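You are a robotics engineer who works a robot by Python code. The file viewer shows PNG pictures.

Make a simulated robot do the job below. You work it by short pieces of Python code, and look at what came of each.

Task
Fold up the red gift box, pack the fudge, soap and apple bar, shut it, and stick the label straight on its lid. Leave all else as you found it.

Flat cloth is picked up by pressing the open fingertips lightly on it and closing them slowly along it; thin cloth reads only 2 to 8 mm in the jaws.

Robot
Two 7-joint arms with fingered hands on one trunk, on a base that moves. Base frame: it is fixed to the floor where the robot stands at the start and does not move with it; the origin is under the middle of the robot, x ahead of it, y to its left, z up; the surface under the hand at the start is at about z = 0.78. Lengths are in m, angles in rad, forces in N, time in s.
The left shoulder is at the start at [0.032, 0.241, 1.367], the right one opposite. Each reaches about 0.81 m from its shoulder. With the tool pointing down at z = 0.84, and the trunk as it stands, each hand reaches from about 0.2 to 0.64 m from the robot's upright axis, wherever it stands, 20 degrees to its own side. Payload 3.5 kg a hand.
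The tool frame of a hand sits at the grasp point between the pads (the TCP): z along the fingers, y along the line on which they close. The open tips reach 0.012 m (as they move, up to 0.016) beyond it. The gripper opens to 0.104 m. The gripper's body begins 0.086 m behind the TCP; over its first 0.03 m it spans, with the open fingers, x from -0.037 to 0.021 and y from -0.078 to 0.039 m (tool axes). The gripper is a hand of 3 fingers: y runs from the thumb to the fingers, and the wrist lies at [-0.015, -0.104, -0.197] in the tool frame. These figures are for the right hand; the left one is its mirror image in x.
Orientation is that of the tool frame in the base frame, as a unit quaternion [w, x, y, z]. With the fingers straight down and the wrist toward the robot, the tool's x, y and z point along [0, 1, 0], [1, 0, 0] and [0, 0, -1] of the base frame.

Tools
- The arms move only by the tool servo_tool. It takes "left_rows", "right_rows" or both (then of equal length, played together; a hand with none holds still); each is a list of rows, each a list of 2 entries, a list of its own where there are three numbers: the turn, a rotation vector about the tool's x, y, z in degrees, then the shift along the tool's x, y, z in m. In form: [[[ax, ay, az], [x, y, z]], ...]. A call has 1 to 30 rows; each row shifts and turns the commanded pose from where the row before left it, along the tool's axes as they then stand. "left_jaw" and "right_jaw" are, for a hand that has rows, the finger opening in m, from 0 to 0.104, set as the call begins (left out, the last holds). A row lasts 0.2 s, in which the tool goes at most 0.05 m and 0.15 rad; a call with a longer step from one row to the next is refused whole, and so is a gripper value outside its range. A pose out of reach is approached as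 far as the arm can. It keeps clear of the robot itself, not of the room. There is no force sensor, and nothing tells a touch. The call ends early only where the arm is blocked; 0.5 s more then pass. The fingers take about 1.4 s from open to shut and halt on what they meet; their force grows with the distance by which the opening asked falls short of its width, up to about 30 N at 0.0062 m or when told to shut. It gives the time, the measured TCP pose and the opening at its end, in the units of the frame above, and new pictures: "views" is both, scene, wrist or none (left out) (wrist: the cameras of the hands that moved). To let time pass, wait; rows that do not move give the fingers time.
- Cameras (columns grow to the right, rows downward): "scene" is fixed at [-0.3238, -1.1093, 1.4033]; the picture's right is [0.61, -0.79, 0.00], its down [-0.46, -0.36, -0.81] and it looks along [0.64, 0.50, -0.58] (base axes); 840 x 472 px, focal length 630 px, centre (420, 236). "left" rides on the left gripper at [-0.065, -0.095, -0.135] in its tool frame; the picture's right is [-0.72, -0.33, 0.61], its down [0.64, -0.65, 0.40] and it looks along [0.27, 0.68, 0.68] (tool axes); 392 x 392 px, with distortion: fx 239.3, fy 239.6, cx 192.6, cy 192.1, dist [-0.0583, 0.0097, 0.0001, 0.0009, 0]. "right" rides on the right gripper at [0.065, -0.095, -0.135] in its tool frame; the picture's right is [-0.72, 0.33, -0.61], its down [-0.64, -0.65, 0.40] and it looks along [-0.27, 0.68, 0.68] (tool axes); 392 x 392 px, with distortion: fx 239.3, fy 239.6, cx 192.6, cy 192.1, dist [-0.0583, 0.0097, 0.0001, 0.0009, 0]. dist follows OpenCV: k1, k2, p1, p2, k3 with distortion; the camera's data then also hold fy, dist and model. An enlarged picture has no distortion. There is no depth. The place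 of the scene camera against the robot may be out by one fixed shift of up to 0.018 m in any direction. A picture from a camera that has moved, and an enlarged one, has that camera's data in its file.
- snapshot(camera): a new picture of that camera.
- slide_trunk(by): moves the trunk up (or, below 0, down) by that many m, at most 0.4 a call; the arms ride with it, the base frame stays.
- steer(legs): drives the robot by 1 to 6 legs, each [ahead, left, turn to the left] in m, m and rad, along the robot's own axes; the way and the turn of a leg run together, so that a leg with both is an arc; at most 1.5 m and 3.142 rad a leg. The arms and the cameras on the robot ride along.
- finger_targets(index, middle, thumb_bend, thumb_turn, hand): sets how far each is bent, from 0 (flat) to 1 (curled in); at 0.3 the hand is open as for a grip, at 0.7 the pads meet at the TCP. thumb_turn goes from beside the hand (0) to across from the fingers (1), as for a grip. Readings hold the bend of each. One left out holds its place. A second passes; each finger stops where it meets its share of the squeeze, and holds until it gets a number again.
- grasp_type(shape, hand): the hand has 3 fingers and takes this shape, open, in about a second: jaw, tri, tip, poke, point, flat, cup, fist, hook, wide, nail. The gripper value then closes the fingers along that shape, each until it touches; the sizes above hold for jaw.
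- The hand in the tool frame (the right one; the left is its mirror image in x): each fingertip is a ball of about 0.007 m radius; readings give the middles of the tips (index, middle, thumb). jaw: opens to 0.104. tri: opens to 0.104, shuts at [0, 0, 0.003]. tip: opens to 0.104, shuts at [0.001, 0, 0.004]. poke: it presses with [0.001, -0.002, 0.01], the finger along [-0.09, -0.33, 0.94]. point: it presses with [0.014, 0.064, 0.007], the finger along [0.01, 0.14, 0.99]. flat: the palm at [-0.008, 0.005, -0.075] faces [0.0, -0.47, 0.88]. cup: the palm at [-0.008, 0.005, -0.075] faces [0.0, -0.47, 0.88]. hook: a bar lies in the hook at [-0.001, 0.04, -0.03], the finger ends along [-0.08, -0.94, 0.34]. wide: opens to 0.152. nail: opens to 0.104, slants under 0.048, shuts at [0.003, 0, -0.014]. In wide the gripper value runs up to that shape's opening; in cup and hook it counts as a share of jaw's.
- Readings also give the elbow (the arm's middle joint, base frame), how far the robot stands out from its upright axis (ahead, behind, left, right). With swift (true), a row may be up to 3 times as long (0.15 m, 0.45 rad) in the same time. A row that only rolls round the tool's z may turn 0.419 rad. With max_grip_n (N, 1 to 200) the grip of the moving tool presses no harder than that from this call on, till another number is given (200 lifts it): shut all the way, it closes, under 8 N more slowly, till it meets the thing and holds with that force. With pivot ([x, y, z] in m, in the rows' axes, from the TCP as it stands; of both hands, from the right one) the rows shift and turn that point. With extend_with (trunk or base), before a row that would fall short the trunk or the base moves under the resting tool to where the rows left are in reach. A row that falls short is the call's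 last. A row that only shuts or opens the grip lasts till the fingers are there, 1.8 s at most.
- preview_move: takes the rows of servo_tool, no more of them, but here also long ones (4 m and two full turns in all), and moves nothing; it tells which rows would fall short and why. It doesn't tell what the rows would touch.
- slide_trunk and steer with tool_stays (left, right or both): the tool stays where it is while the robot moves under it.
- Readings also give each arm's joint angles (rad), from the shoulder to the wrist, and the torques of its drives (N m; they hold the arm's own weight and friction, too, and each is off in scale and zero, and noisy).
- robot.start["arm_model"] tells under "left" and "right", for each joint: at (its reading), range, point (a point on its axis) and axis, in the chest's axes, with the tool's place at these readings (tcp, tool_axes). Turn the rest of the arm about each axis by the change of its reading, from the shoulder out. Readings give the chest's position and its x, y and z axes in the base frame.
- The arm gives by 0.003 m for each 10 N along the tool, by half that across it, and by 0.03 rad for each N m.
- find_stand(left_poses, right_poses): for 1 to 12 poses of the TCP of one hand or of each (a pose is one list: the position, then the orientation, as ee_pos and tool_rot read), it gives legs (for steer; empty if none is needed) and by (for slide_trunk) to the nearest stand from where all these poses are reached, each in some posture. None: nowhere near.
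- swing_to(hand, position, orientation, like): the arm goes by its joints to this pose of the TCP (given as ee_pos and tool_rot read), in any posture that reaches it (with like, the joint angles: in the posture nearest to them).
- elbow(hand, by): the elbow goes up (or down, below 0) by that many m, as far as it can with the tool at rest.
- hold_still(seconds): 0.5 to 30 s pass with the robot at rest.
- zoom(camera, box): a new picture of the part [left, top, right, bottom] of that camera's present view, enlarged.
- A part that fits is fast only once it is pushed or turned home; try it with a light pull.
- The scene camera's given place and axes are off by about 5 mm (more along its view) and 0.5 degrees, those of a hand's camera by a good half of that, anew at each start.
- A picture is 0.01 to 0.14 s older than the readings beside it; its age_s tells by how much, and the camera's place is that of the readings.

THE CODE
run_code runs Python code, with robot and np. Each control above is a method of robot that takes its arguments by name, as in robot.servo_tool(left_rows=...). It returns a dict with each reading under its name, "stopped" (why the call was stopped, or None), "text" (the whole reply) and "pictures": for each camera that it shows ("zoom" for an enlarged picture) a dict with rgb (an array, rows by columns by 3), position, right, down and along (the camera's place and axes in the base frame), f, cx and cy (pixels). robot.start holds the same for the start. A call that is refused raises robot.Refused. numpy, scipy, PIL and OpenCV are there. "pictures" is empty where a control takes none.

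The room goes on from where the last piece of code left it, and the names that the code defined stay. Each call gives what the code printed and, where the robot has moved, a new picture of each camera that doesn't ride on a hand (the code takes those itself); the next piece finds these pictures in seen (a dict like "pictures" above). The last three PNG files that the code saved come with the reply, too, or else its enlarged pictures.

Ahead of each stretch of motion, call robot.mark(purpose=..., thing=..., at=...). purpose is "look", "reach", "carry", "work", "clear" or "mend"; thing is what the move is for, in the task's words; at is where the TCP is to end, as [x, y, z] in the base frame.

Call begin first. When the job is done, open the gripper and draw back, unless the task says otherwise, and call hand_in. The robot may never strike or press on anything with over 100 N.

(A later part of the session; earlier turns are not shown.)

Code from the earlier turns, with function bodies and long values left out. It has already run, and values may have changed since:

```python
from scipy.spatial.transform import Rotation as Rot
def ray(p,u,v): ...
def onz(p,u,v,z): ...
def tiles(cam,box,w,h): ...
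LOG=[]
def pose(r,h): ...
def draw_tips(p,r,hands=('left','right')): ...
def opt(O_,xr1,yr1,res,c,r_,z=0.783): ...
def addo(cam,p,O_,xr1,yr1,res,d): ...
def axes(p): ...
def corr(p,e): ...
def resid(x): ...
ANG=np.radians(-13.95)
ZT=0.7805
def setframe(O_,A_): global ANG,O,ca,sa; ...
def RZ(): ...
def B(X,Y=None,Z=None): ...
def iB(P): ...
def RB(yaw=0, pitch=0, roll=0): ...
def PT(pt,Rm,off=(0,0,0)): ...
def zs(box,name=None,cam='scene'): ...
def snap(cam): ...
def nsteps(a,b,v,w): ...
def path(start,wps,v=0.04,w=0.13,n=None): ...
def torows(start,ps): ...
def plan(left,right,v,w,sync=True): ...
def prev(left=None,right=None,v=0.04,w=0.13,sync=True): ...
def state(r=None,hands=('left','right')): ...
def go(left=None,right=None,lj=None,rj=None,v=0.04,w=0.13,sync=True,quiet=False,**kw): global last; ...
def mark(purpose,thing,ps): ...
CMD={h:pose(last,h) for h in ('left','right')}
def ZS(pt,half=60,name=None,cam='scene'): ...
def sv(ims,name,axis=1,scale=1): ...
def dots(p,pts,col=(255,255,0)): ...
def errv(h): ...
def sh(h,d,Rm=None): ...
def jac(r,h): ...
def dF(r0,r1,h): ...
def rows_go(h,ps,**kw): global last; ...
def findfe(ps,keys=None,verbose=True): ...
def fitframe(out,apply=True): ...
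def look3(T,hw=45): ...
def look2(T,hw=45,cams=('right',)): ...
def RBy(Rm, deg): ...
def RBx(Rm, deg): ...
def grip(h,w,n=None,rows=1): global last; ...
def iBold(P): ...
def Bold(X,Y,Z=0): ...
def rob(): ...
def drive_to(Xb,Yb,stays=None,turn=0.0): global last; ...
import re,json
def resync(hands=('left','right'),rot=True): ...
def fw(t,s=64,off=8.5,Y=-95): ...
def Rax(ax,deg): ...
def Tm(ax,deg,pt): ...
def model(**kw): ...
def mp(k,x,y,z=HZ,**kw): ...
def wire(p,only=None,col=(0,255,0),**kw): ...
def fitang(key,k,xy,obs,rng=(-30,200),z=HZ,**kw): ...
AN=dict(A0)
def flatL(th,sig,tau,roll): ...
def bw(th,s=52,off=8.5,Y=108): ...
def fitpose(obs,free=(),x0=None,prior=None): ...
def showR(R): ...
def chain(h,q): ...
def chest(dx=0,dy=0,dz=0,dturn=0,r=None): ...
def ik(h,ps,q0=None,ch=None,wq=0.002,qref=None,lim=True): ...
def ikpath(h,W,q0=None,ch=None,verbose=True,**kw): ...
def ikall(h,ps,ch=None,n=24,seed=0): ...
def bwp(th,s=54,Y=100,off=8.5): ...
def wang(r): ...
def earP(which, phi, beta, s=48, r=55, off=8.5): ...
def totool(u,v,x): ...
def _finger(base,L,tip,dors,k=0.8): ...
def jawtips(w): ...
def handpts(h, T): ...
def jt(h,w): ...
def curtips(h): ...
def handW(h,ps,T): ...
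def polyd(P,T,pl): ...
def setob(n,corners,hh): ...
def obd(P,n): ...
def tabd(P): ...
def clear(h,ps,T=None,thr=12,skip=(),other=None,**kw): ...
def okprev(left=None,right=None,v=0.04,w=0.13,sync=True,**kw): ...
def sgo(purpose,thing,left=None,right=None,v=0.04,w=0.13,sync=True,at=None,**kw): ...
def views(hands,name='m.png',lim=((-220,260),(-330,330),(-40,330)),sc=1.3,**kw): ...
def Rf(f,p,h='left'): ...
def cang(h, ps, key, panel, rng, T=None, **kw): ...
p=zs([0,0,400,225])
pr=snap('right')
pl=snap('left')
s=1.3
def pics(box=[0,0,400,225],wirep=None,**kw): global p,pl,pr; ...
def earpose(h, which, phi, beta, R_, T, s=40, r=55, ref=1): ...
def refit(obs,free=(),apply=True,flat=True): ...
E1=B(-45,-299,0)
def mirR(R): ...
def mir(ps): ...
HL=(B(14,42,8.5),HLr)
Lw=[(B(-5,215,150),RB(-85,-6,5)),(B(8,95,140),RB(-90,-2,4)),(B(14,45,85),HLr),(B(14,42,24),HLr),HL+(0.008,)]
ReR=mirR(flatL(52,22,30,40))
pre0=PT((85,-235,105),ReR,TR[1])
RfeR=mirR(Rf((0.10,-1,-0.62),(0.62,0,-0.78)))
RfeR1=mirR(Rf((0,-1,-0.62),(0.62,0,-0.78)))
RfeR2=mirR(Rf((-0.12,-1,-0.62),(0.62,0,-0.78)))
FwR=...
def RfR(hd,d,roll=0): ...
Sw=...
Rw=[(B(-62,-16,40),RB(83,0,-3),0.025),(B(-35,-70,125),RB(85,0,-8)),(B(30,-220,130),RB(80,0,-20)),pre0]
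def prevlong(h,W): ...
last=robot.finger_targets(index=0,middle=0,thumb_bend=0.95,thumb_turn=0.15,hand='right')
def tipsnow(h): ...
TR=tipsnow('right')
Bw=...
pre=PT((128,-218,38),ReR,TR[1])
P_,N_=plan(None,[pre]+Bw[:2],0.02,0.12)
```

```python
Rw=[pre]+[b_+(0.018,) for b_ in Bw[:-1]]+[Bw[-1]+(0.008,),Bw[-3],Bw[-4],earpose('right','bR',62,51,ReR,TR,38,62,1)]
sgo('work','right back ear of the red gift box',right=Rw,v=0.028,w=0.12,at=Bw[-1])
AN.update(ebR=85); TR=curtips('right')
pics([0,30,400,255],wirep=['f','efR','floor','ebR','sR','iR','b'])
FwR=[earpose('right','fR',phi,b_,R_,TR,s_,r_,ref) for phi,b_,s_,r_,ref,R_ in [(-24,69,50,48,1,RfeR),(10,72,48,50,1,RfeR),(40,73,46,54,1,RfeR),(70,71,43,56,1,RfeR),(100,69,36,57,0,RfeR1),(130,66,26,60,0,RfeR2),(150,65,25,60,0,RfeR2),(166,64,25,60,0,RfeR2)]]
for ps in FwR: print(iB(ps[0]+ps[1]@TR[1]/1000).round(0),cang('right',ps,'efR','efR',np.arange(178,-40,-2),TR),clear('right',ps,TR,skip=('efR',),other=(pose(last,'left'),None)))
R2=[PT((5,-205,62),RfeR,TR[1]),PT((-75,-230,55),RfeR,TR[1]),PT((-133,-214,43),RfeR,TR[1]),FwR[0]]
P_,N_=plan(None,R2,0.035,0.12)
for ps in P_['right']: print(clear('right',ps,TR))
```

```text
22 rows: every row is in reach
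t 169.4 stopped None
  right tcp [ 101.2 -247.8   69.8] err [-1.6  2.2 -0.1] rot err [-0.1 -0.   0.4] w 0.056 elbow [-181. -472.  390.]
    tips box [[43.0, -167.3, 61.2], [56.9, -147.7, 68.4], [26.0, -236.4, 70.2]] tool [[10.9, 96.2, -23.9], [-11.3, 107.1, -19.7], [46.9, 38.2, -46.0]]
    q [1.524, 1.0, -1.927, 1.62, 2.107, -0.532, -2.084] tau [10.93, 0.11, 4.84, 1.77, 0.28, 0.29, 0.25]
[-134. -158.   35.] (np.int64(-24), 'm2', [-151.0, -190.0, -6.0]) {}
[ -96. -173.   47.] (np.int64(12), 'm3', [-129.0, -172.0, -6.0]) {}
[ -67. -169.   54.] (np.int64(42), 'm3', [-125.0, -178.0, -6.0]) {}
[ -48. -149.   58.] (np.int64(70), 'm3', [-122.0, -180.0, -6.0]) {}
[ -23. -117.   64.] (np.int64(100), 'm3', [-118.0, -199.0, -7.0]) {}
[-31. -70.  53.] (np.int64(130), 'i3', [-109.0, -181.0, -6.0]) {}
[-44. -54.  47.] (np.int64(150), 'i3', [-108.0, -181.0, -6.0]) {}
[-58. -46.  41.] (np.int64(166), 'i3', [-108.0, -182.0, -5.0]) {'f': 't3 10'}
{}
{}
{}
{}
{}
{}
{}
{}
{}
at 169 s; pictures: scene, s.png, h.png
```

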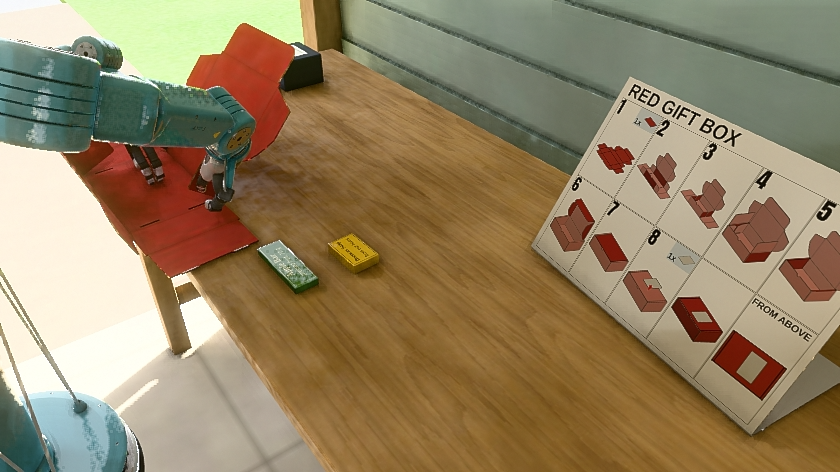

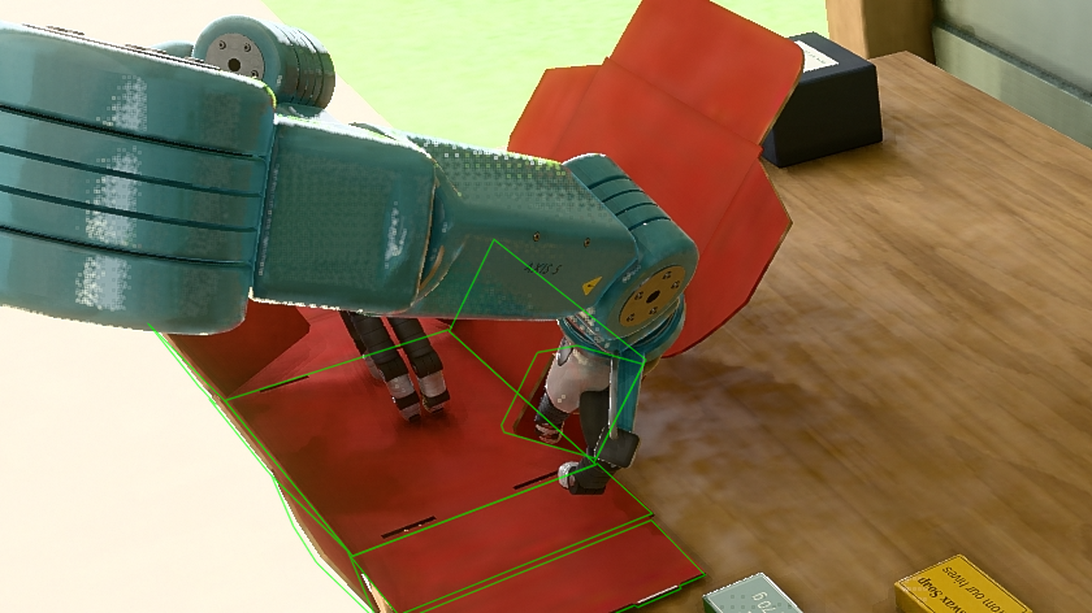

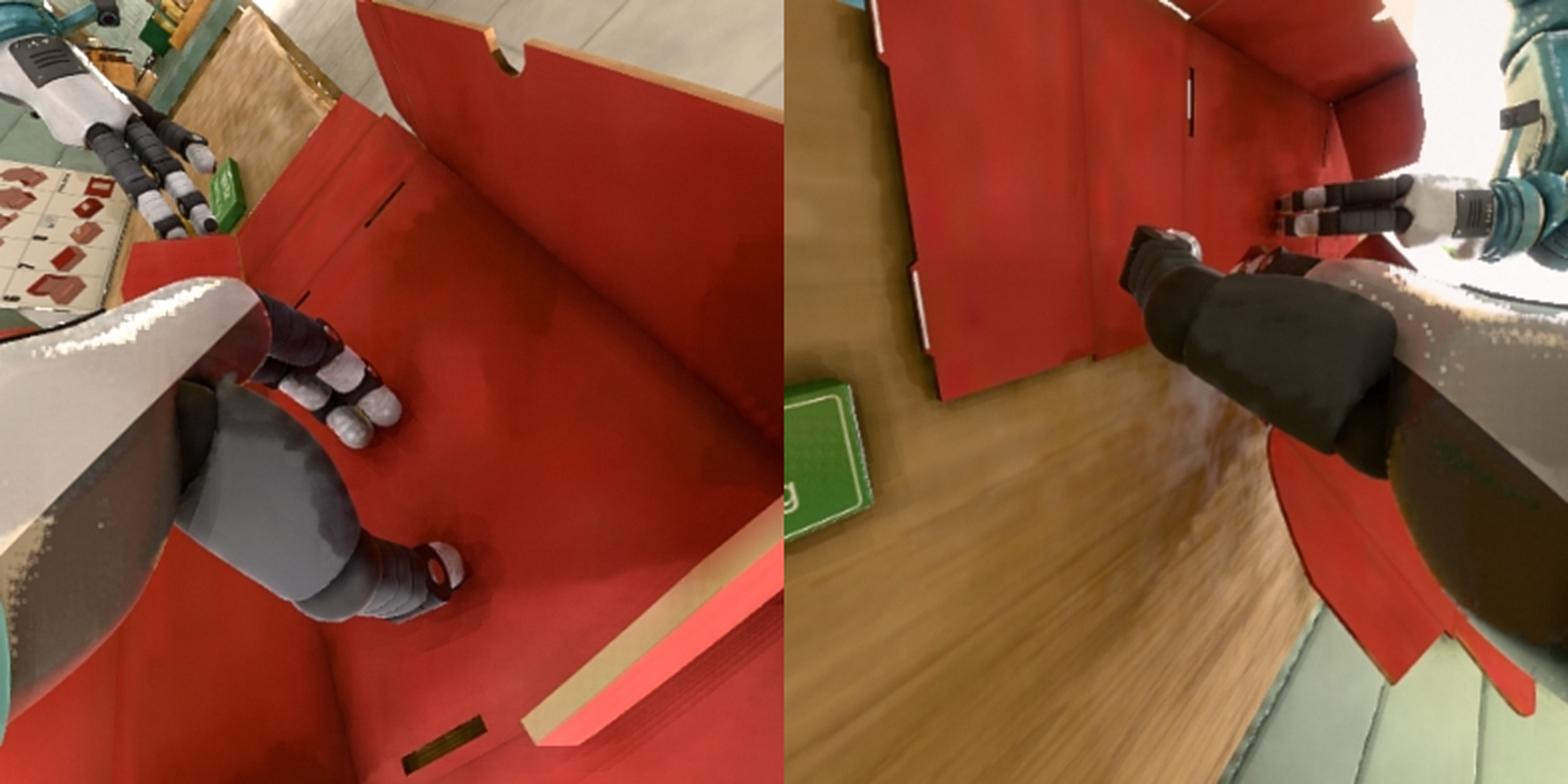

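```python
AN['b']=fitang('b','lid',(317,-114),[(p,757/s,143/s)],rng=(20,90))
FwR=[earpose('right','fR',phi,b_,R_,TR,s_,r_,ref) for phi,b_,s_,r_,ref,R_ in [(-24,69,50,48,1,RfeR),(10,72,48,50,1,RfeR),(40,73,46,54,1,RfeR),(70,71,43,56,1,RfeR),(100,69,36,57,1,RfeR1),(130,66,24,60,0,RfeR2),(150,65,22,61,0,RfeR2),(162,65,22,61,0,RfeR2)]]
sgo('reach','right front ear of the red gift box',right=R2[:3]+[FwR[0]],v=0.035,quiet=True)
Rw=FwR[1:-1]+[FwR[-1]+(0.008,),FwR[-3],FwR[-4],earpose('right','fR',62,70,RfeR,TR,42,60,1)]
sgo('work','right front ear of the red gift box',right=Rw,v=0.02,w=0.12,at=FwR[-1])
AN.update(efR=83); TR=curtips('right')
pics([0,30,400,255],wirep=['f','efR','floor','ebR','sR','iR','b'])
```

```text
b 49.0 miss mm 2.6
9 rows: every row is in reach
20 rows: every row is in reach
t 176.4 stopped None
  right tcp [ -22.2 -262.2   52.2] err [-2.8  0.7 -0.8] rot err [-0.   0.1  0.3] w 0.0555 elbow [-277. -522.  391.]
    tips box [[-69.9, -174.0, 49.1], [-52.1, -157.8, 57.4], [-94.9, -239.0, 54.6]] tool [[12.1, 96.4, -24.9], [-10.9, 106.3, -20.1], [46.4, 39.4, -46.1]]
    q [1.41, 1.33, -1.993, 2.066, 1.583, -0.29, -1.618] tau [6.36, 1.07, 4.34, 2.54, 0.13, 0.36, 0.28]
at 176 s; pictures: scene, s.png, h.png
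```

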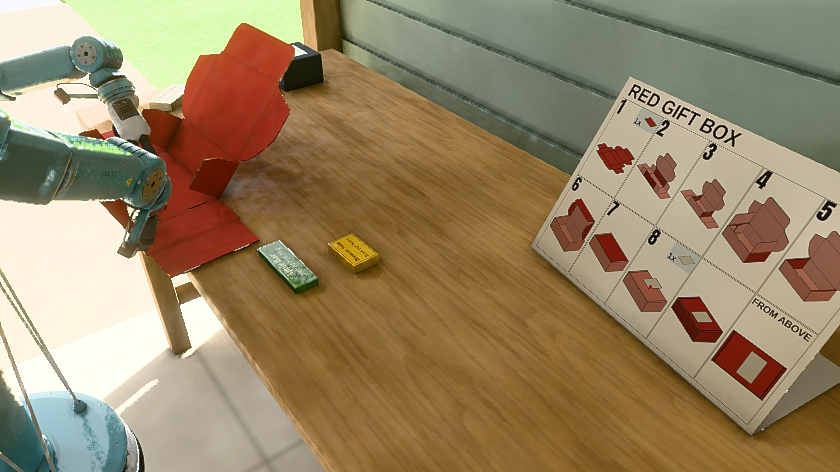

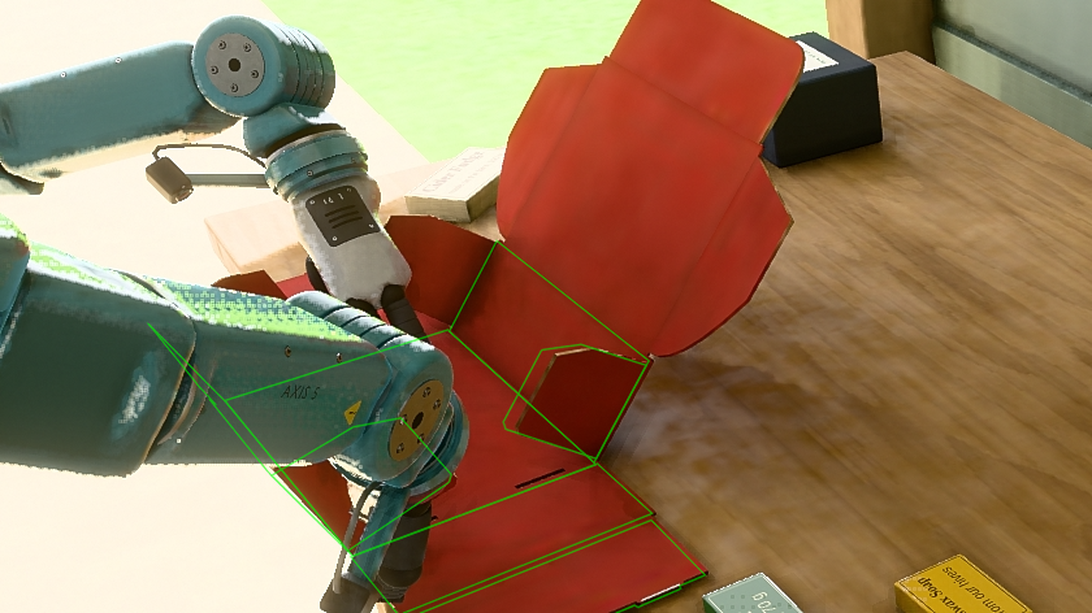

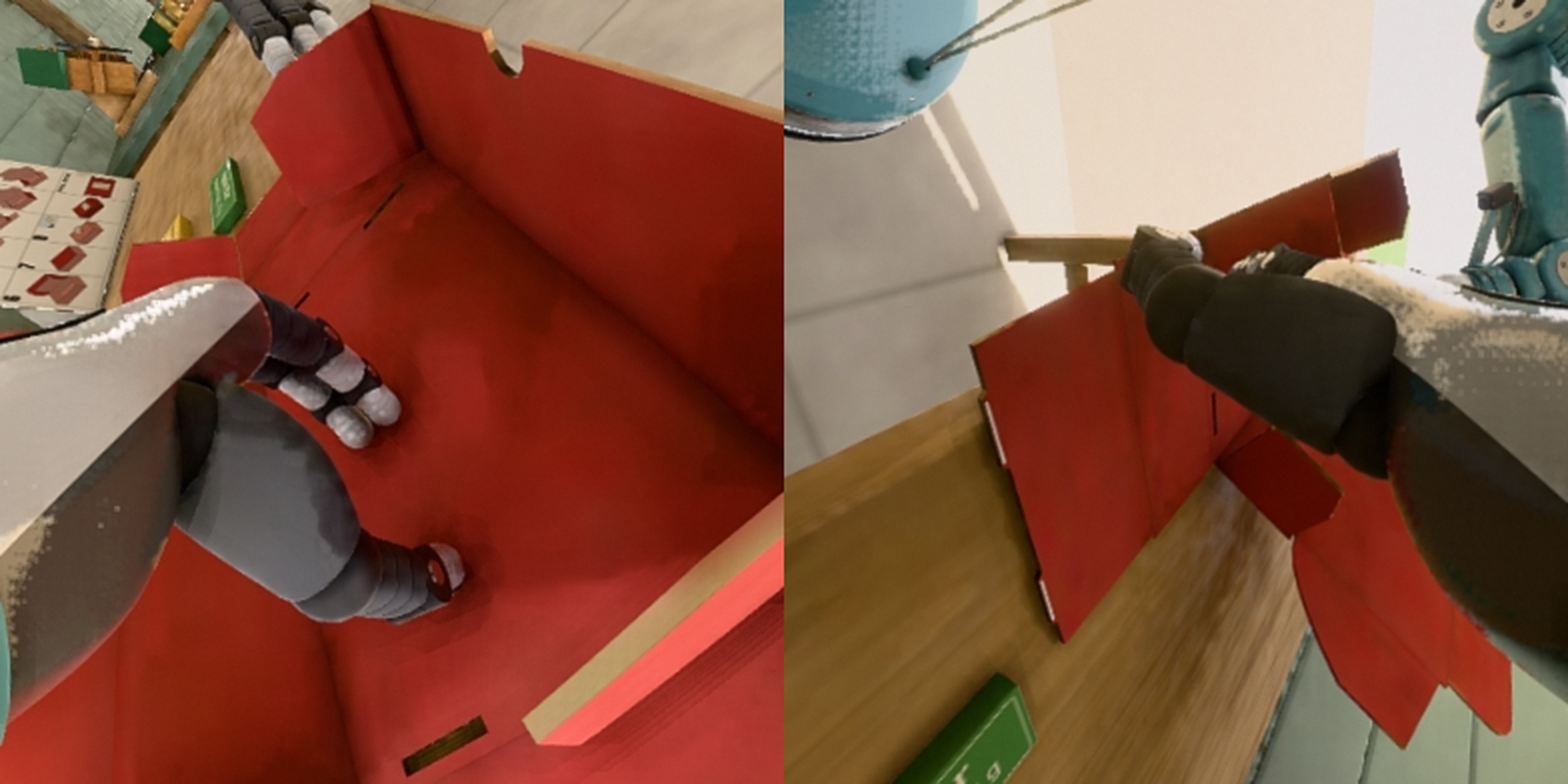

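```python
obs=[(pl,(443/2,743/2),'floor',(43*-1,118.6)),(pl,(385/2,206/2),'floor',(-43,-118.6)),(p,(539/s,479/s),'floor',(43,-118.6)),(pr,((1064-784)/2,641/2),'iR',(75,-285)),(pr,((974-784)/2,345/2),'iR',(-75,-285)),(pr,((1153-784)/2,538/2),'sR',(82,-203)),(pr,((1214-784)/2,413/2),'floor',(43,-118.6)),
     (pl,(371/2,4/2),'f',(-158.5,-122,1.4)),(pl,(513/2,76/2),'f',(-148,0,1.4)),(pl,(251/2,122/2),'efR',(-140,-199,1.4)),(pl,(279/2,72/2),'efR',(-152.5,-175,1.4)),(pl,(236/2,236/2),'ebR',(140,-199,1.4)),(p,(553/s,353/s),'ebR',(140,-199,1.4)),(p,(592/s,348/s),'ebR',(152.5,-175,1.4)),(pr,((1341-784)/2,496/2),'ebR',(140,-199,1.4)),
     (p,(757/s,143/s),'lid',(317,-114)),(p,(651/s,355/s),'lid',(159,-114)),(pl,(523/2,720/2),'efL',(-140,199,1.4))]
refit(obs[1:],['f','b','lid','efR','ebR','efL'])
print(iB(onz(pr,(980-784)/2,398/2,ZT)).round(0),iB(onz(pr,0,530/2,ZT)).round(0),iB(onz(pr,(978-784)/2,388/2,ZT-0.012)).round(0))
Sw=[PT(pt,RfR(*o),TR[1]) for pt,o in [((-85,-205,50),(75,26)),((-108,-222,28),(60,18)),((-106,-228,-13),(47,8)),((-63,-190,-13),(45,6)),((-61,-190,10),(48,7)),((-45,-183,32),(60,8)),((-26,-165,53),(75,10)),((-12,-139,65),(85,15)),((-12,-112,66),(88,20))]]
P_,N_=plan(None,Sw,0.025,0.12)
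for ps in P_['right']:
    c1=cang('right',ps,'sR','sR',np.arange(130,-10,-2),TR) ; print(iB(ps[0]+ps[1]@TR[1]/1000).round(0),c1,clear('right',ps,TR,other=(pose(last,'left'),None)))
okprev(right=Sw,v=0.025,w=0.12)
```

```text
pose [ 4.3 -2.3 -0.8  0.1  0.1 -0.8] {'f': np.float64(66.4), 'b': np.float64(57.1), 'lid': np.float64(-10.2), 'efR': np.float64(94.6), 'ebR': np.float64(73.5), 'efL': np.float64(82.1)} rms 6.85
[ -57. -287.    0.] [ -51. -353.    0.] [ -54. -279.  -12.]
[ -55. -163.   60.] (np.int64(62), 'm3', [-55.0, -195.0, -5.0]) {}
[ -57. -169.   61.] (np.int64(60), 'm3', [-57.0, -199.0, -7.0]) {}
[ -60. -174.   62.] (np.int64(56), 'm3', [-60.0, -202.0, -6.0]) {}
[ -63. -179.   61.] (np.int64(52), 'm3', [-63.0, -205.0, -5.0]) {}
[ -67. -184.   59.] (np.int64(48), 'm3', [-67.0, -208.0, -4.0]) {}
[ -71. -190.   57.] (np.int64(42), 'm3', [-71.0, -210.0, -1.0]) {}
[ -76. -195.   54.] None {}
[ -82. -201.   52.] None {}
[ -89. -208.   48.] None {}
[ -99. -215.   42.] None {}
[-107. -220.   33.] None {}
[-107. -224.   21.] None {}
[-106. -228.    2.] None {}
[-106. -229.  -12.] None {}
[-100. -220.  -13.] None {}
[ -80. -202.  -13.] (np.int64(-4), 'm3', [-85.0, -208.0, -4.0]) {'sR': 'm3 3', 'mR': 'm3 4', 'iR': 'm3 4'}
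[ -64. -190.  -13.] (np.int64(2), 'm2', [-78.0, -206.0, -6.0]) {'sR': 'm2 -4', 'mR': 'm2 -5', 'iR': 'm2 -4'}
[ -61. -190.    4.] (np.int64(14), 'm2', [-75.0, -207.0, -6.0]) {'sR': 'm3 -6', 'mR': 'm2 1', 'iR': 'm2 3'}
[ -57. -189.   19.] (np.int64(24), 'm2', [-65.0, -204.0, -6.0]) {'sR': 'm3 9'}
[ -48. -185.   29.] (np.int64(34), 'i3', [-73.0, -188.0, -7.0]) {}
[ -40. -179.   38.] (np.int64(42), 'i3', [-66.0, -190.0, -6.0]) {}
[ -33. -172.   46.] (np.int64(50), 'm3', [-33.0, -189.0, -6.0]) {}
[ -25. -164.   54.] (np.int64(60), 'm3', [-25.0, -190.0, -7.0]) {}
[ -17. -152.   61.] (np.int64(72), 'm3', [-17.0, -190.0, -5.0]) {}
[ -12. -136.   66.] (np.int64(86), 'm3', [-12.0, -190.0, -5.0]) {}
[ -12. -112.   66.] (np.int64(108), 'm3', [-12.0, -190.0, -6.0]) {'efR': 'i3 -3'}
26 rows: every row is in reach
at 176 s; pictures: scene
```

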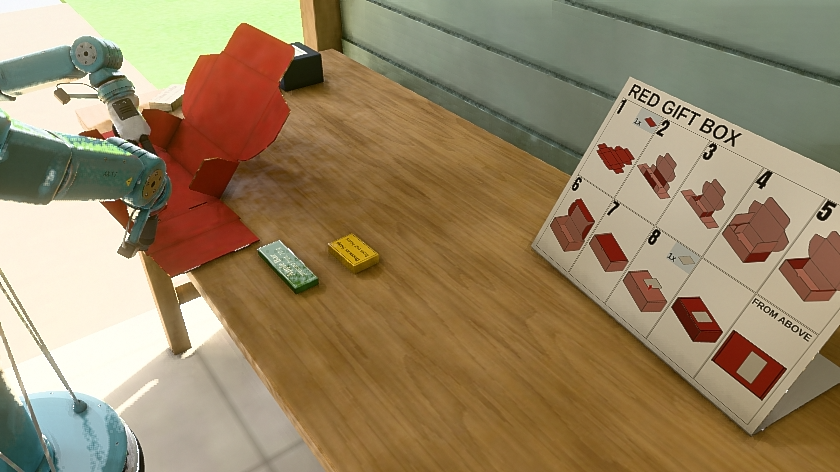

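```python
def resid_obs(obs,Pf):
    for p_,uv,k,xy in obs: print('  ',k,xy,round(np.linalg.norm(np.cross(ray(p_,*uv),B(Pf(k,xy))-p_['position']))*1000,1),end=';')
    print()
def refit(obs,free=(),apply=True,flat=True,tol=2.2):
    x,Pf=fitpose(obs,free=list(free),prior=np.array([.02,.02,5,20,20,.05]) if flat else None)
    e=[np.linalg.norm(np.cross(ray(p_,*uv),B(Pf(k,xy))-p_['position']))*1000 for p_,uv,k,xy in obs]; print('  res',np.round(e,1).tolist())
    if apply and np.sqrt(np.mean(np.square(e)))<tol*1.5: setframe(B(x[0],x[1],0)[:2],ANG+np.radians(x[5])); AN.update(dict(zip(free,x[6:]))); print('  applied')
    return x
refit(obs[1:],['f','b','lid','efR','ebR','efL'],apply=False);
```

```text
pose [ 0.  -0.  -0.8  0.1  0.1 -0. ] {'f': np.float64(66.3), 'b': np.float64(57.1), 'lid': np.float64(-10.2), 'efR': np.float64(94.7), 'ebR': np.float64(73.5), 'efL': np.float64(82.1)} rms 6.85
  res [4.7, 2.6, 1.7, 0.7, 1.0, 3.1, 1.9, 1.1, 1.1, 0.6, 48.3, 14.4, 11.1, 10.0, 2.4, 10.9, 1.9]
at 176 s; pictures: none, as the robot has not moved
```

```python
obs[11]=(pl,(236/2,236/2),'ebR',(87,-199,1.4)); obs.append((pl,(131/2,243/2),'ebR',(140,-199,1.4)))
refit(obs,['f','b','lid','efR','ebR','efL'])
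print(iB(onz(pr,(980-784)/2,398/2,ZT)).round(0),iB(onz(pr,0,530/2,ZT)).round(0),iB(onz(pr,(978-784)/2,388/2,ZT-0.012)).round(0),iB(E1).round(0))
Sw=[PT(pt,RfR(*o),TR[1]) for pt,o in [((-85,-205,50),(75,26)),((-108,-222,28),(60,18)),((-106,-228,-13),(47,8)),((-64,-190,-13),(45,6)),((-62,-190,10),(48,7)),((-45,-183,32),(60,8)),((-26,-165,53),(75,10)),((-12,-139,65),(85,15)),((-12,-112,66),(88,20))]]
for ps in Sw: print(cang('right',ps,'sR','sR',np.arange(130,-10,-2),TR),clear('right',ps,TR,thr=25,other=(pose(last,'left'),None)))
```

```text
pose [15.6  0.8  1.1  0.1  0.  -4.8] {'f': np.float64(59.3), 'b': np.float64(52.8), 'lid': np.float64(1.4), 'efR': np.float64(104.8), 'ebR': np.float64(79.3), 'efL': np.float64(85.4)} rms 6.47
  res [42.1, 10.7, 8.3, 4.8, 10.9, 3.4, 9.4, 8.4, 10.6, 2.7, 5.5, 5.2, 3.9, 1.8, 2.9, 2.4, 2.6, 19.3, 1.2]
[ -57. -287.    0.] [ -51. -353.    0.] [ -54. -279.  -12.] [ -45. -296.    0.]
None {}
None {}
None {'iR': 'm3 24'}
(np.int64(2), 'm2', [-79.0, -205.0, -6.0]) {'sR': 'm2 -4', 'mR': 'm2 -5', 'iR': 'm2 -4', 'table': 'm3 15'}
(np.int64(18), 'm2', [-71.0, -202.0, -7.0]) {'sR': 'm3 0', 'mR': 'm3 5', 'iR': 'm2 8', 'table': 'm3 15'}
(np.int64(36), 'i3', [-70.0, -189.0, -6.0]) {'sR': 'm3 22', 'table': 'm3 25'}
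(np.int64(58), 'm3', [-26.0, -190.0, -5.0]) {}
(np.int64(84), 'm3', [-12.0, -190.0, -6.0]) {'efR': 'm3 18'}
(np.int64(108), 'm3', [-12.0, -190.0, -6.0]) {'efR': 'i3 -3'}
at 176 s; pictures: none, as the robot has not moved
```

```python
obs[0]=(pl,(443/2,743/2),'floor',(43,118.6))
refit(obs[:-2]+obs[-1:],['f','b','lid','efR','ebR'])
print(iB(onz(pr,(980-784)/2,398/2,ZT)).round(0),iB(onz(pr,0,530/2,ZT)).round(0),iB(onz(pr,(978-784)/2,388/2,ZT-0.012)).round(0),iB(E1).round(0))
AN['efL']=85
sv([wire(pl),wire(pr)],'h.png',scale=2)
```

```text
pose [-3.   0.  -0.3  0.  -0.   0.5] {'f': np.float64(68.0), 'b': np.float64(48.5), 'lid': np.float64(1.2), 'efR': np.float64(93.2), 'ebR': np.float64(77.3)} rms 1.31
  res [2.3, 3.5, 0.9, 0.9, 0.7, 2.0, 1.5, 1.9, 0.8, 1.4, 0.3, 5.9, 2.9, 1.5, 2.5, 2.3, 4.3, 1.2]
  applied
[ -56. -287.    0.] [ -52. -353.    0.] [ -54. -279.  -12.] [ -45. -295.    0.]
at 176 s; pictures: h.png
```

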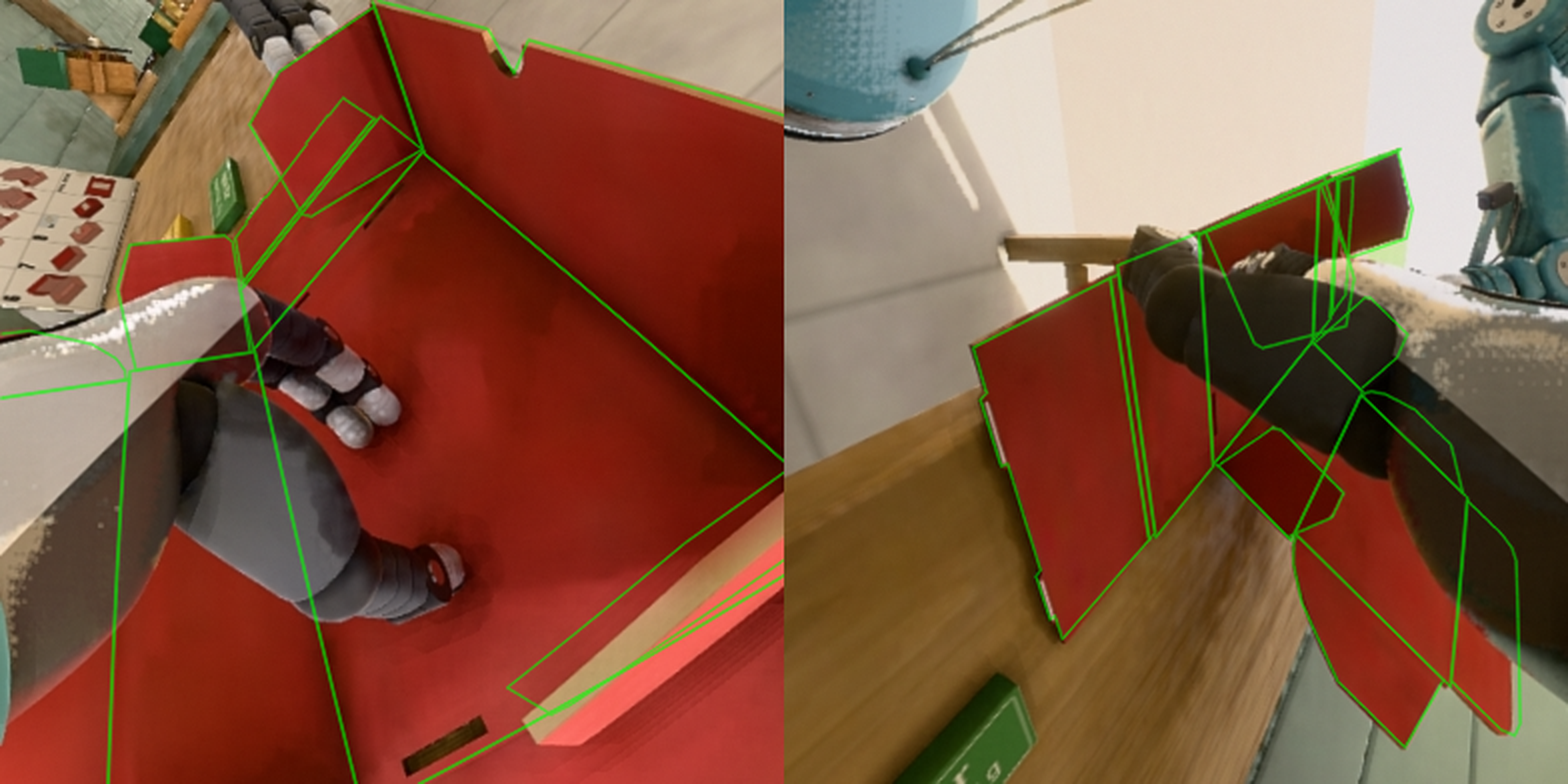

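```python
Sw=[PT(pt,RfR(*o),TR[1]) for pt,o in [((-85,-205,50),(75,26)),((-108,-222,28),(60,18)),((-106,-228,-13),(47,8)),((-64,-190,-13),(45,6)),((-62,-190,10),(48,7)),((-45,-183,32),(60,8)),((-26,-165,53),(75,10)),((-12,-139,65),(85,15)),((-12,-112,66),(88,20))]]
r0=last
sgo('reach','right side wall of the red gift box',right=Sw[:4],v=0.025,w=0.13,quiet=True)
sgo('work','right side wall of the red gift box',right=Sw[4:8],v=0.014,w=0.12,at=Sw[-1])
state(hands=('left',))
pics([0,30,400,255],wirep=['floor','sR','iR'],sR=84)
```

```text
18 rows: every row is in reach
11 rows: every row is in reach
t 185.5 stopped None
  right tcp [ -32.2 -235.1   19.5] err [-0.8  0.8 -0.3] rot err [-0.4  0.   0.7] w 0.0554 elbow [-305. -436.  216.]
    tips box [[-35.5, -147.2, 67.6], [-13.4, -134.1, 77.5], [-76.8, -203.7, 73.4]] tool [[12.1, 96.4, -24.9], [-8.5, 113.6, -30.8], [47.7, 39.4, -45.4]]
    q [0.26, 0.77, -0.312, 1.63, 1.649, -1.281, -1.379] tau [5.94, 5.01, 2.66, 4.7, 0.63, -0.59, -0.02]
t 185.5 stopped None
  left tcp [12.9 44.  13.4] err [ 0.4 -1.8  4.9] rot err [0.  0.2 0.1] w 0.0554 elbow [-210.  314.  169.]
    tips box [[6.6, 8.0, 10.5], [24.4, 8.1, 10.9], [13.7, 78.8, 10.9]] tool [[-6.6, 35.9, 2.7], [11.2, 35.9, 3.6], [0.7, -34.8, 2.3]]
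    q [0.538, 0.279, -0.651, 1.641, 0.941, -1.333, -0.915] tau [5.95, 2.06, 1.21, 1.19, -0.27, 0.02, -0.03]
at 186 s; pictures: scene, s.png, h.png
```

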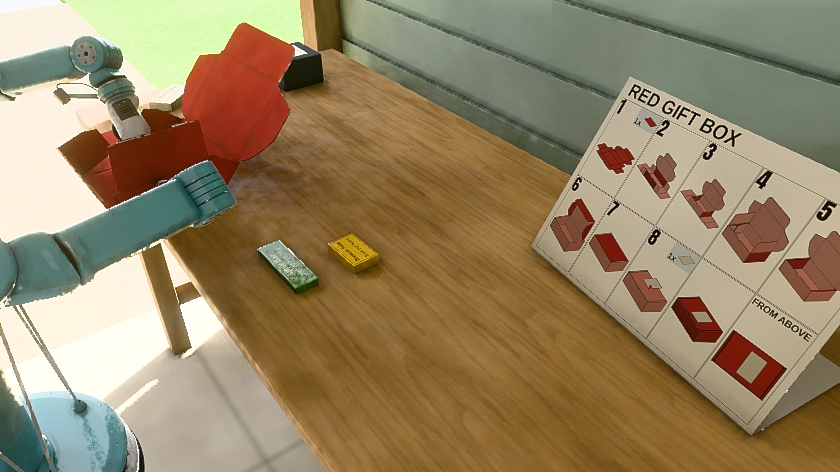

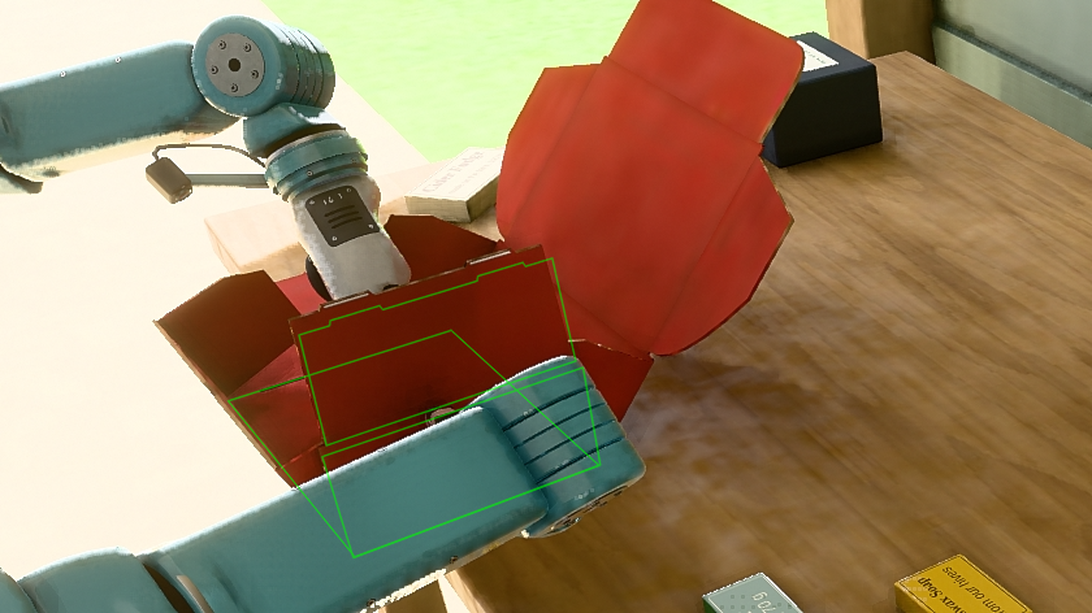

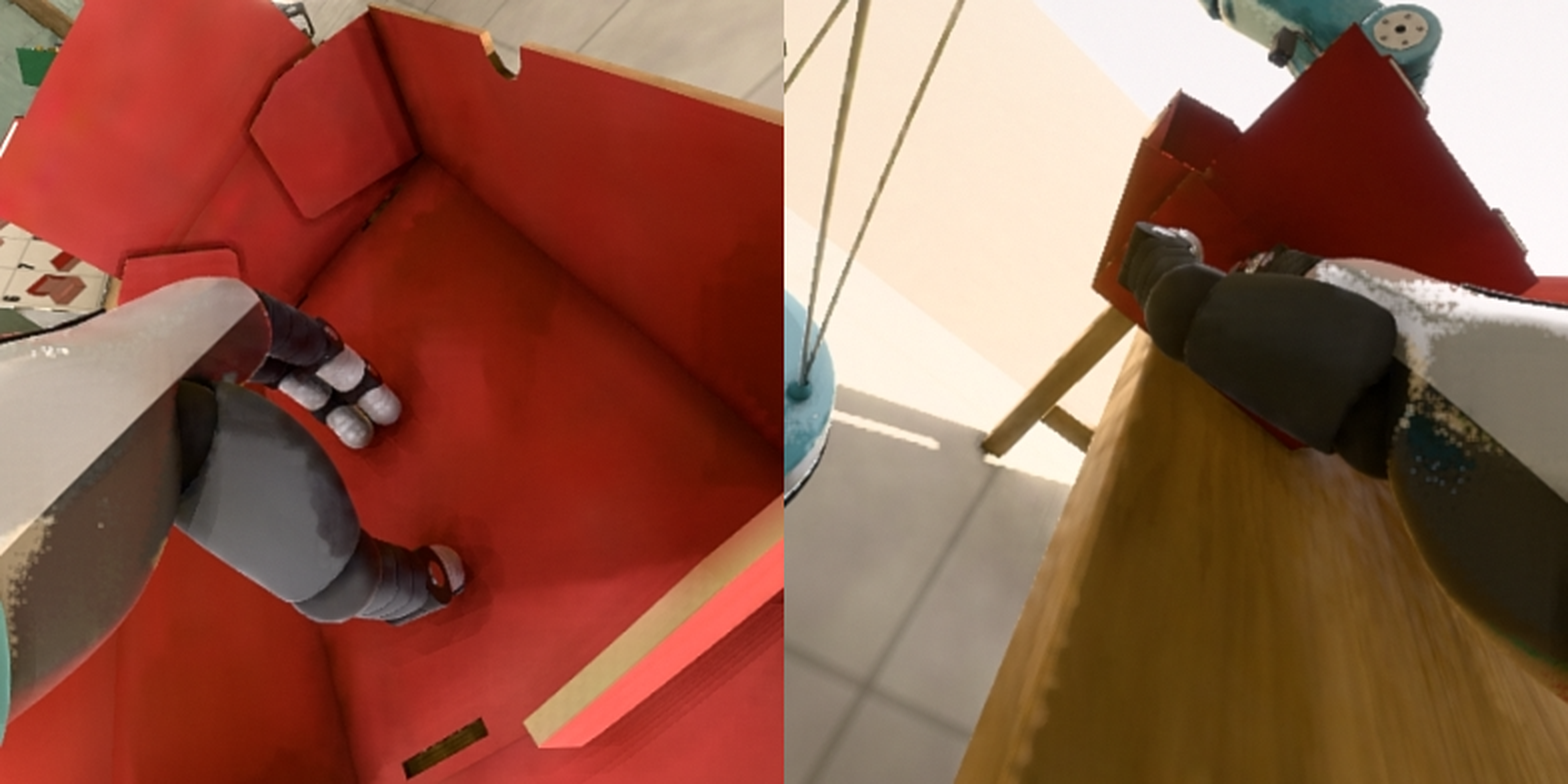

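```python
def axis_at(h,w,which,z0):
    H=[(n,p_) for n,p_,_ in handpts(h,jt(h,w)) if n[0]==which and n[1] in '23']; P=np.array([p_ for _,p_ in H]); o=np.argsort(P[:,2]); P=P[o]
    return np.array([np.interp(z0,P[:,2],P[:,0]),np.interp(z0,P[:,2],P[:,1]),z0])
def topc(sx,beta,e,rad=8.7,Y=127):
    b=np.radians(beta); s_=74.5-3*e/53+rad
    return np.array([sx*(81+s_*np.cos(b)-e*np.sin(b)),Y,1.4+s_*np.sin(b)+e*np.cos(b)])
def earhold(w,Cb,Cf,z0=-10,dip=12):
    m=axis_at('left',w,'m',z0); t=axis_at('left',w,'t',z0); R0b=RZ().T@RB(0,0,-(90-dip))
    d0=R0b@(m-t); d1=np.array(Cb)-np.array(Cf); a=np.arctan2(d1[2],d1[0])-np.arctan2(d0[2],d0[0])
    Rm=RZ()@Rot.from_euler('y',-a).as_matrix()@R0b
    return PT(Cb,Rm,m),np.hypot(d0[0],d0[2])
for w_ in (0.104,0.08,0.06,0.05): print(w_,axis_at('left',w_,'m',-10).round(1),axis_at('left',w_,'t',-10).round(1),earhold(w_,(50,127,90),(-50,127,90))[1].round(1))
for b_ in (48.5,60,70,75,80,87): print(b_,topc(1,b_,48).round(1),topc(-1,b_,46).round(1))
T104=jt('left',0.104)
EH=[earhold(0.104,topc(1,47,48)+[3,0,14],(-20,127,125))[0],earhold(0.104,topc(1,49,48)+[0,0,-0.5],(-24,127,112))[0],earhold(0.104,topc(1,62,48)+[0,0,-1.5],(-45,127,106))[0],earhold(0.104,topc(1,72,48)+[0,0,-1.5],(-62,127,101))[0],earhold(0.104,topc(1,75,48)+[0,0,-2],topc(-1,68,47)+[0,0,-1])[0]]
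for ps,b_ in zip(EH,(48.5,49,62,72,75)): print(iB(ps[0]).round(0),showR(ps[1]),clear('left',ps,T104,b=b_,sR=45))
La=[sh('left',[0,0,30])+(0.015,),(B(18,55,130),RB(-85,0,-3)),(B(30,110,165),RB(-45,0,-35)),EH[0]]
ikpath('left',La+EH[1:])
prevlong('left',La+EH[1:])
P_,N_=plan(La,None,0.04,0.13)
for ps in P_['left']: print(clear('left',ps,T104,sR=45),end=' ')
```

```text
0.104 [ 11.4  65.6 -10. ] [ -0.6 -55.4 -10. ] 121.5
0.08 [ 11.4  57.2 -10. ] [ -0.5 -49.7 -10. ] 107.5
0.06 [ 11.4  50.3 -10. ] [ -0.5 -42.4 -10. ] 93.3
0.05 [ 11.4  46.3 -10. ] [ -0.5 -38.6 -10. ] 85.7
48.5 [ 98.4 127.   93.5] [-100.   127.    92.2]
60 [ 79.7 127.   95.1] [-81.5 127.   94.2]
70 [ 63.4 127.   93.4] [-65.3 127.   92.9]
75 [ 55.5 127.   91.6] [-57.4 127.   91.2]
80 [ 47.7 127.   89. ] [-49.7 127.   88.8]
87 [ 37.3 127.   84.3] [-39.3 127.   84.3]
[ 39. 115. 119.] x[-0.05  0.21 -0.98] y[ 1.   -0.   -0.05] z[-0.01 -0.98 -0.21] {}
[ 33. 115. 106.] x[-0.06  0.21 -0.98] y[ 1.    0.   -0.06] z[-0.01 -0.98 -0.21] {'ebL': 'm3 -1'}
[ 11. 115. 103.] x[-0.01  0.21 -0.98] y[ 1.   -0.   -0.01] z[-0.   -0.98 -0.21] {'efL': 't3 11', 'ebL': 'm3 -1'}
[ -5. 115.  99.] x[ 0.02  0.21 -0.98] y[ 1.   -0.    0.02] z[ 0.   -0.98 -0.21] {'efL': 't3 5', 'ebL': 'm2 -1'}
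[-11. 115.  94.] x[ 0.07  0.21 -0.98] y[1.   0.   0.07] z[ 0.01 -0.98 -0.21] {'efL': 't3 -1', 'ebL': 'm2 -2'}
 q [ 0.56  0.29 -0.64  1.7   0.95 -1.39 -0.86] e 0.0 elbow [-204.  318.  176.] wrist [ 14. 152. 235.]
 q [ 0.72  0.28 -0.56  1.78  1.07 -1.63 -0.6 ] e 0.0 elbow [-164.  315.  202.] wrist [ 34. 161. 326.]
 q [ 0.59  0.32 -0.2   1.77  1.2  -1.65  0.  ] e 0.0 elbow [-194.  338.  188.] wrist [ 45. 273. 318.]
 q [ 0.07 -0.01  0.23  1.8   1.28 -1.19  0.19] e 0.0 elbow [-337.  253.  129.] wrist [-64. 311. 150.]
 q [ 0.05 -0.02  0.23  1.77  1.29 -1.18  0.15] e 0.0 elbow [-343.  251.  129.] wrist [-70. 311. 138.]
 q [-0.02 -0.04  0.25  1.82  1.34 -1.18  0.07] e 0.0 elbow [-366.  247.  129.] wrist [-93. 311. 130.]
 q [-0.07 -0.05  0.26  1.85  1.37 -1.18  0.01] e 0.0 elbow [-382.  243.  130.] wrist [-110.  311.  124.]
 q [-0.09 -0.06  0.27  1.82  1.42 -1.17 -0.09] e 0.0 elbow [-387.  240.  131.] wrist [-117.  311.  113.]
every row is in reach
{'floor': 't3 5', 'table': 't3 8'} {} {} {} {} {} {} {} {} {} {} {} {} {} {} {} {} {} {} {}
at 186 s; pictures: scene
```

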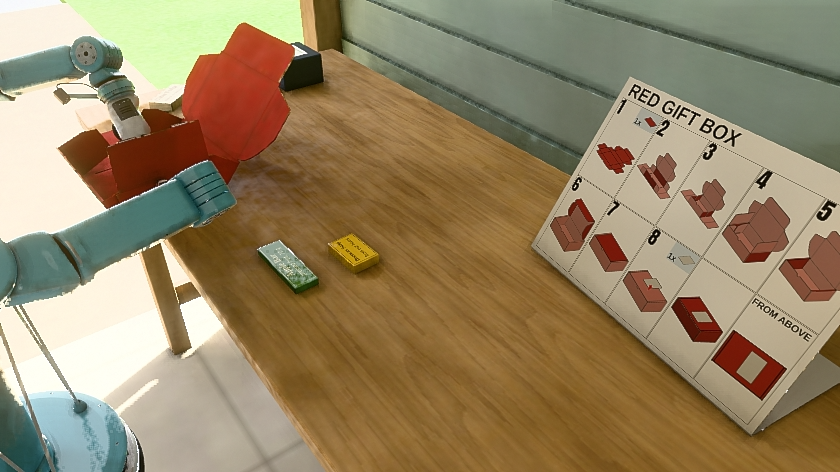

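```python
def dirv(a): a=np.radians(a); return np.array([np.cos(a),np.sin(a)])
def outn(a): a=np.radians(a); return np.array([np.sin(a),-np.cos(a)])
def flap(s_,psi):
    M=np.array([125,1.4])+78*dirv(s_); I=M+6.5*dirv(s_+psi/2); return M,I
def rollpose(h,s_,psi,r,w,pitch=None,X=0,dyaw=0,gap=0):
    M,I=flap(s_,psi); F=I+r*dirv(s_+psi)+8.6*outn(s_+psi); L=w*1000+15; sg=1 if h=='left' else -1
    if pitch is None:
        for pitch in np.arange(80,-30,-0.25):
            t=F+L*np.array([np.cos(np.radians(pitch)),-np.sin(np.radians(pitch))])
            if (t-[125,1.4])@outn(s_)>=9+gap: pass
            else: continue
            break
        # first pitch (coming down) at which the thumb is clear of the outer wall
    Rm=RB(-90*sg+dyaw*sg,pitch,0)
    return PT((X,sg*F[0],F[1]),Rm,(0,w*500+7,3.7)),pitch
def flapang(sR=None,psi=0,side='R'): return {'s'+side:sR,'m'+side:psi/2,'i'+side:psi/2}
for s_,psi,r,w,pt in [(45,0,46,.07,48),(60,18,50,.07,48),(75,35,54,.07,48),(86,55,58,.07,None),(89,75,60,.07,None),(89,95,60,.07,None),(89,115,58,.06,None),(89,135,55,.045,None),(89,155,52,.026,None),(90,170,50,.013,None),(90,179,50,.007,None)]:
    ps,pt=rollpose('right',s_,psi,r,w,pt,X=-2)
    th=iB(ps[0]+ps[1]@jt('right',w)[2]/1000)
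    print(s_,psi,'pitch',pt,'tcp',iB(ps[0]).round(0),'thumb',th.round(0),clear('right',ps,jt('right',w),thr=8,b=87,f=87,efR=90,ebR=90,**flapang(s_,psi)))
    ikpath('right',[ps])
```

```text
45 0 pitch 48 tcp [  -2. -254.   59.] thumb [  -2. -281.   25.] {'iR': 'm2 -8'}
 q [ 0.51  0.57 -0.16  0.91  2.03 -1.79 -1.85] e 0.1 elbow [-239. -390.  204.] wrist [  13. -471.  113.]
60 18 pitch 48 tcp [  -2. -216.   93.] thumb [  -2. -243.   59.] {'iR': 'm2 -4'}
 q [ 0.42  0.58 -0.16  1.21  2.07 -1.65 -1.67] e 0.0 elbow [-260. -392.  196.] wrist [  13. -432.  148.]
75 35 pitch 48 tcp [  -2. -165.  108.] thumb [  -2. -192.   74.] {'iR': 'm3 -0'}
 q [ 0.39  0.54 -0.2   1.38  2.05 -1.52 -1.56] e 0.0 elbow [-266. -381.  186.] wrist [  13. -382.  163.]
86 55 pitch 54.0 tcp [  -2. -116.   97.] thumb [  -2. -139.   60.] {'sR': 't3 1', 'iR': 'm3 -0'}
 q [ 0.38  0.41 -0.22  1.33  2.04 -1.49 -1.63] e 0.0 elbow [-264. -347.  169.] wrist [  13. -337.  128.]
89 75 pitch 37.0 tcp [  -2. -103.   87.] thumb [  -2. -135.   59.] {'efR': 't3 6', 'ebR': 't3 8', 'sR': 't3 1', 'iR': 'm3 -0'}
 q [ 0.41  0.5  -0.35  1.55  1.82 -1.33 -1.4 ] e 0.0 elbow [-260. -368.  181.] wrist [  13. -305.  182.]
89 95 pitch 30.0 tcp [ -2. -99.  70.] thumb [  -2. -135.   46.] {'efR': 't3 5', 'ebR': 't3 7', 'sR': 't3 0', 'iR': 'm3 -0'}
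 q [ 0.43  0.51 -0.41  1.58  1.7  -1.29 -1.33] e 0.0 elbow [-255. -369.  184.] wrist [  13. -288.  189.]
89 115 pitch 20.5 tcp [  -2. -100.   58.] thumb [  -2. -135.   42.] {'efR': 't3 5', 'ebR': 't3 7', 'sR': 't3 0', 'iR': 'm3 -0'}
 q [ 0.47  0.52 -0.48  1.64  1.54 -1.29 -1.2 ] e 0.0 elbow [-246. -371.  188.] wrist [  13. -267.  206.]
89 135 pitch 2.5 tcp [  -2. -104.   52.] thumb [  -2. -135.   48.] {'efR': 't3 5', 'ebR': 't3 7', 'sR': 't3 0', 'iR': 'm3 -0'}
 q [ 0.57  0.49 -0.59  1.74  1.22 -1.42 -0.93] e 0.0 elbow [-222. -360.  195.] wrist [  13. -217.  245.]
89 155 pitch -29.75 tcp [  -2. -105.   51.] thumb [  -2. -125.   59.] {'efR': 't3 -2', 'ebR': 't3 1', 'sR': 't3 -8', 'mR': 't2 -10', 'iR': 't2 -6'}
 q [ 0.76  0.29 -0.86  1.7   0.77 -1.79 -0.65] e 0.0 elbow [-169. -299.  207.] wrist [ 13. -98. 274.]
90 170 pitch -29.75 tcp [  -2. -111.   42.] thumb [  -2. -125.   47.] {'efR': 't3 -3', 'ebR': 't3 1', 'sR': 't2 -10', 'mR': 't2 -10', 'iR': 't2 -6'}
 q [ 0.74  0.3  -0.85  1.69  0.76 -1.77 -0.67] e 0.0 elbow [-174. -303.  204.] wrist [  13. -104.  265.]
90 179 pitch -29.75 tcp [  -2. -116.   38.] thumb [  -2. -128.   41.] {'efR': 't2 -3', 'ebR': 't3 2', 'sR': 't2 -10', 'mR': 't2 -11', 'iR': 't2 -7'}
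 q [ 0.73  0.32 -0.85  1.69  0.76 -1.76 -0.68] e 0.0 elbow [-176. -307.  203.] wrist [  13. -109.  261.]
at 186 s; pictures: none, as the robot has not moved
```

```python
TRn=curtips('right')
Rw=[PT((-13,-165,62),RfR(86,14),TRn[1])+(0.015,),PT((-10,-205,50),RfR(87,8),TRn[1])+(0.02,),PT((-2,-255,75),RB(86,28,0),TRn[1]),(B(-6,-340,58),RB(85,42,0))]
P_,N_=plan(None,Rw,0.03,0.13)
for ps in P_['right']: print(iB(ps[0]+ps[1]@TRn[1]/1000).round(0),clear('right',ps,TRn,sR=42))
ikpath('right',Rw); okprev(right=Rw,v=0.03)
```

```text
[ -14. -146.   71.] {'sR': 'i2 6', 'mR': 'i2 3', 'iR': 'palm -11'}
[ -13. -160.   64.] {'sR': 'i3 -5', 'mR': 'i2 -6', 'iR': 'm1 -10'}
[ -12. -176.   56.] {'sR': 'm3 -3', 'mR': 'm3 -5', 'iR': 'm2 -8'}
[ -11. -196.   49.] {'sR': 'm3 5', 'mR': 'm3 3', 'iR': 'm3 3'}
[  -6. -228.   58.] {}
[  -2. -257.   79.] {}
[   2. -267.  112.] {}
[   8. -277.  157.] {}
 q [ 0.29  0.77 -0.3   1.48  1.7  -1.35 -1.53] e 0.0 elbow [-299. -435.  216.] wrist [ -24. -419.  166.]
 q [ 0.36  0.72 -0.27  1.16  1.79 -1.48 -1.79] e 0.0 elbow [-280. -424.  213.] wrist [ -17. -468.  127.]
 q [ 0.49  0.71 -0.24  0.86  1.87 -1.66 -1.96] e 0.0 elbow [-253. -424.  224.] wrist [ -14. -525.  120.]
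 q [ 0.56  0.71 -0.17  0.76  2.03 -1.83 -1.92] e 0.0 elbow [-239. -425.  233.] wrist [  -9. -550.  135.]
8 rows: every row is in reach
at 186 s; pictures: scene
```

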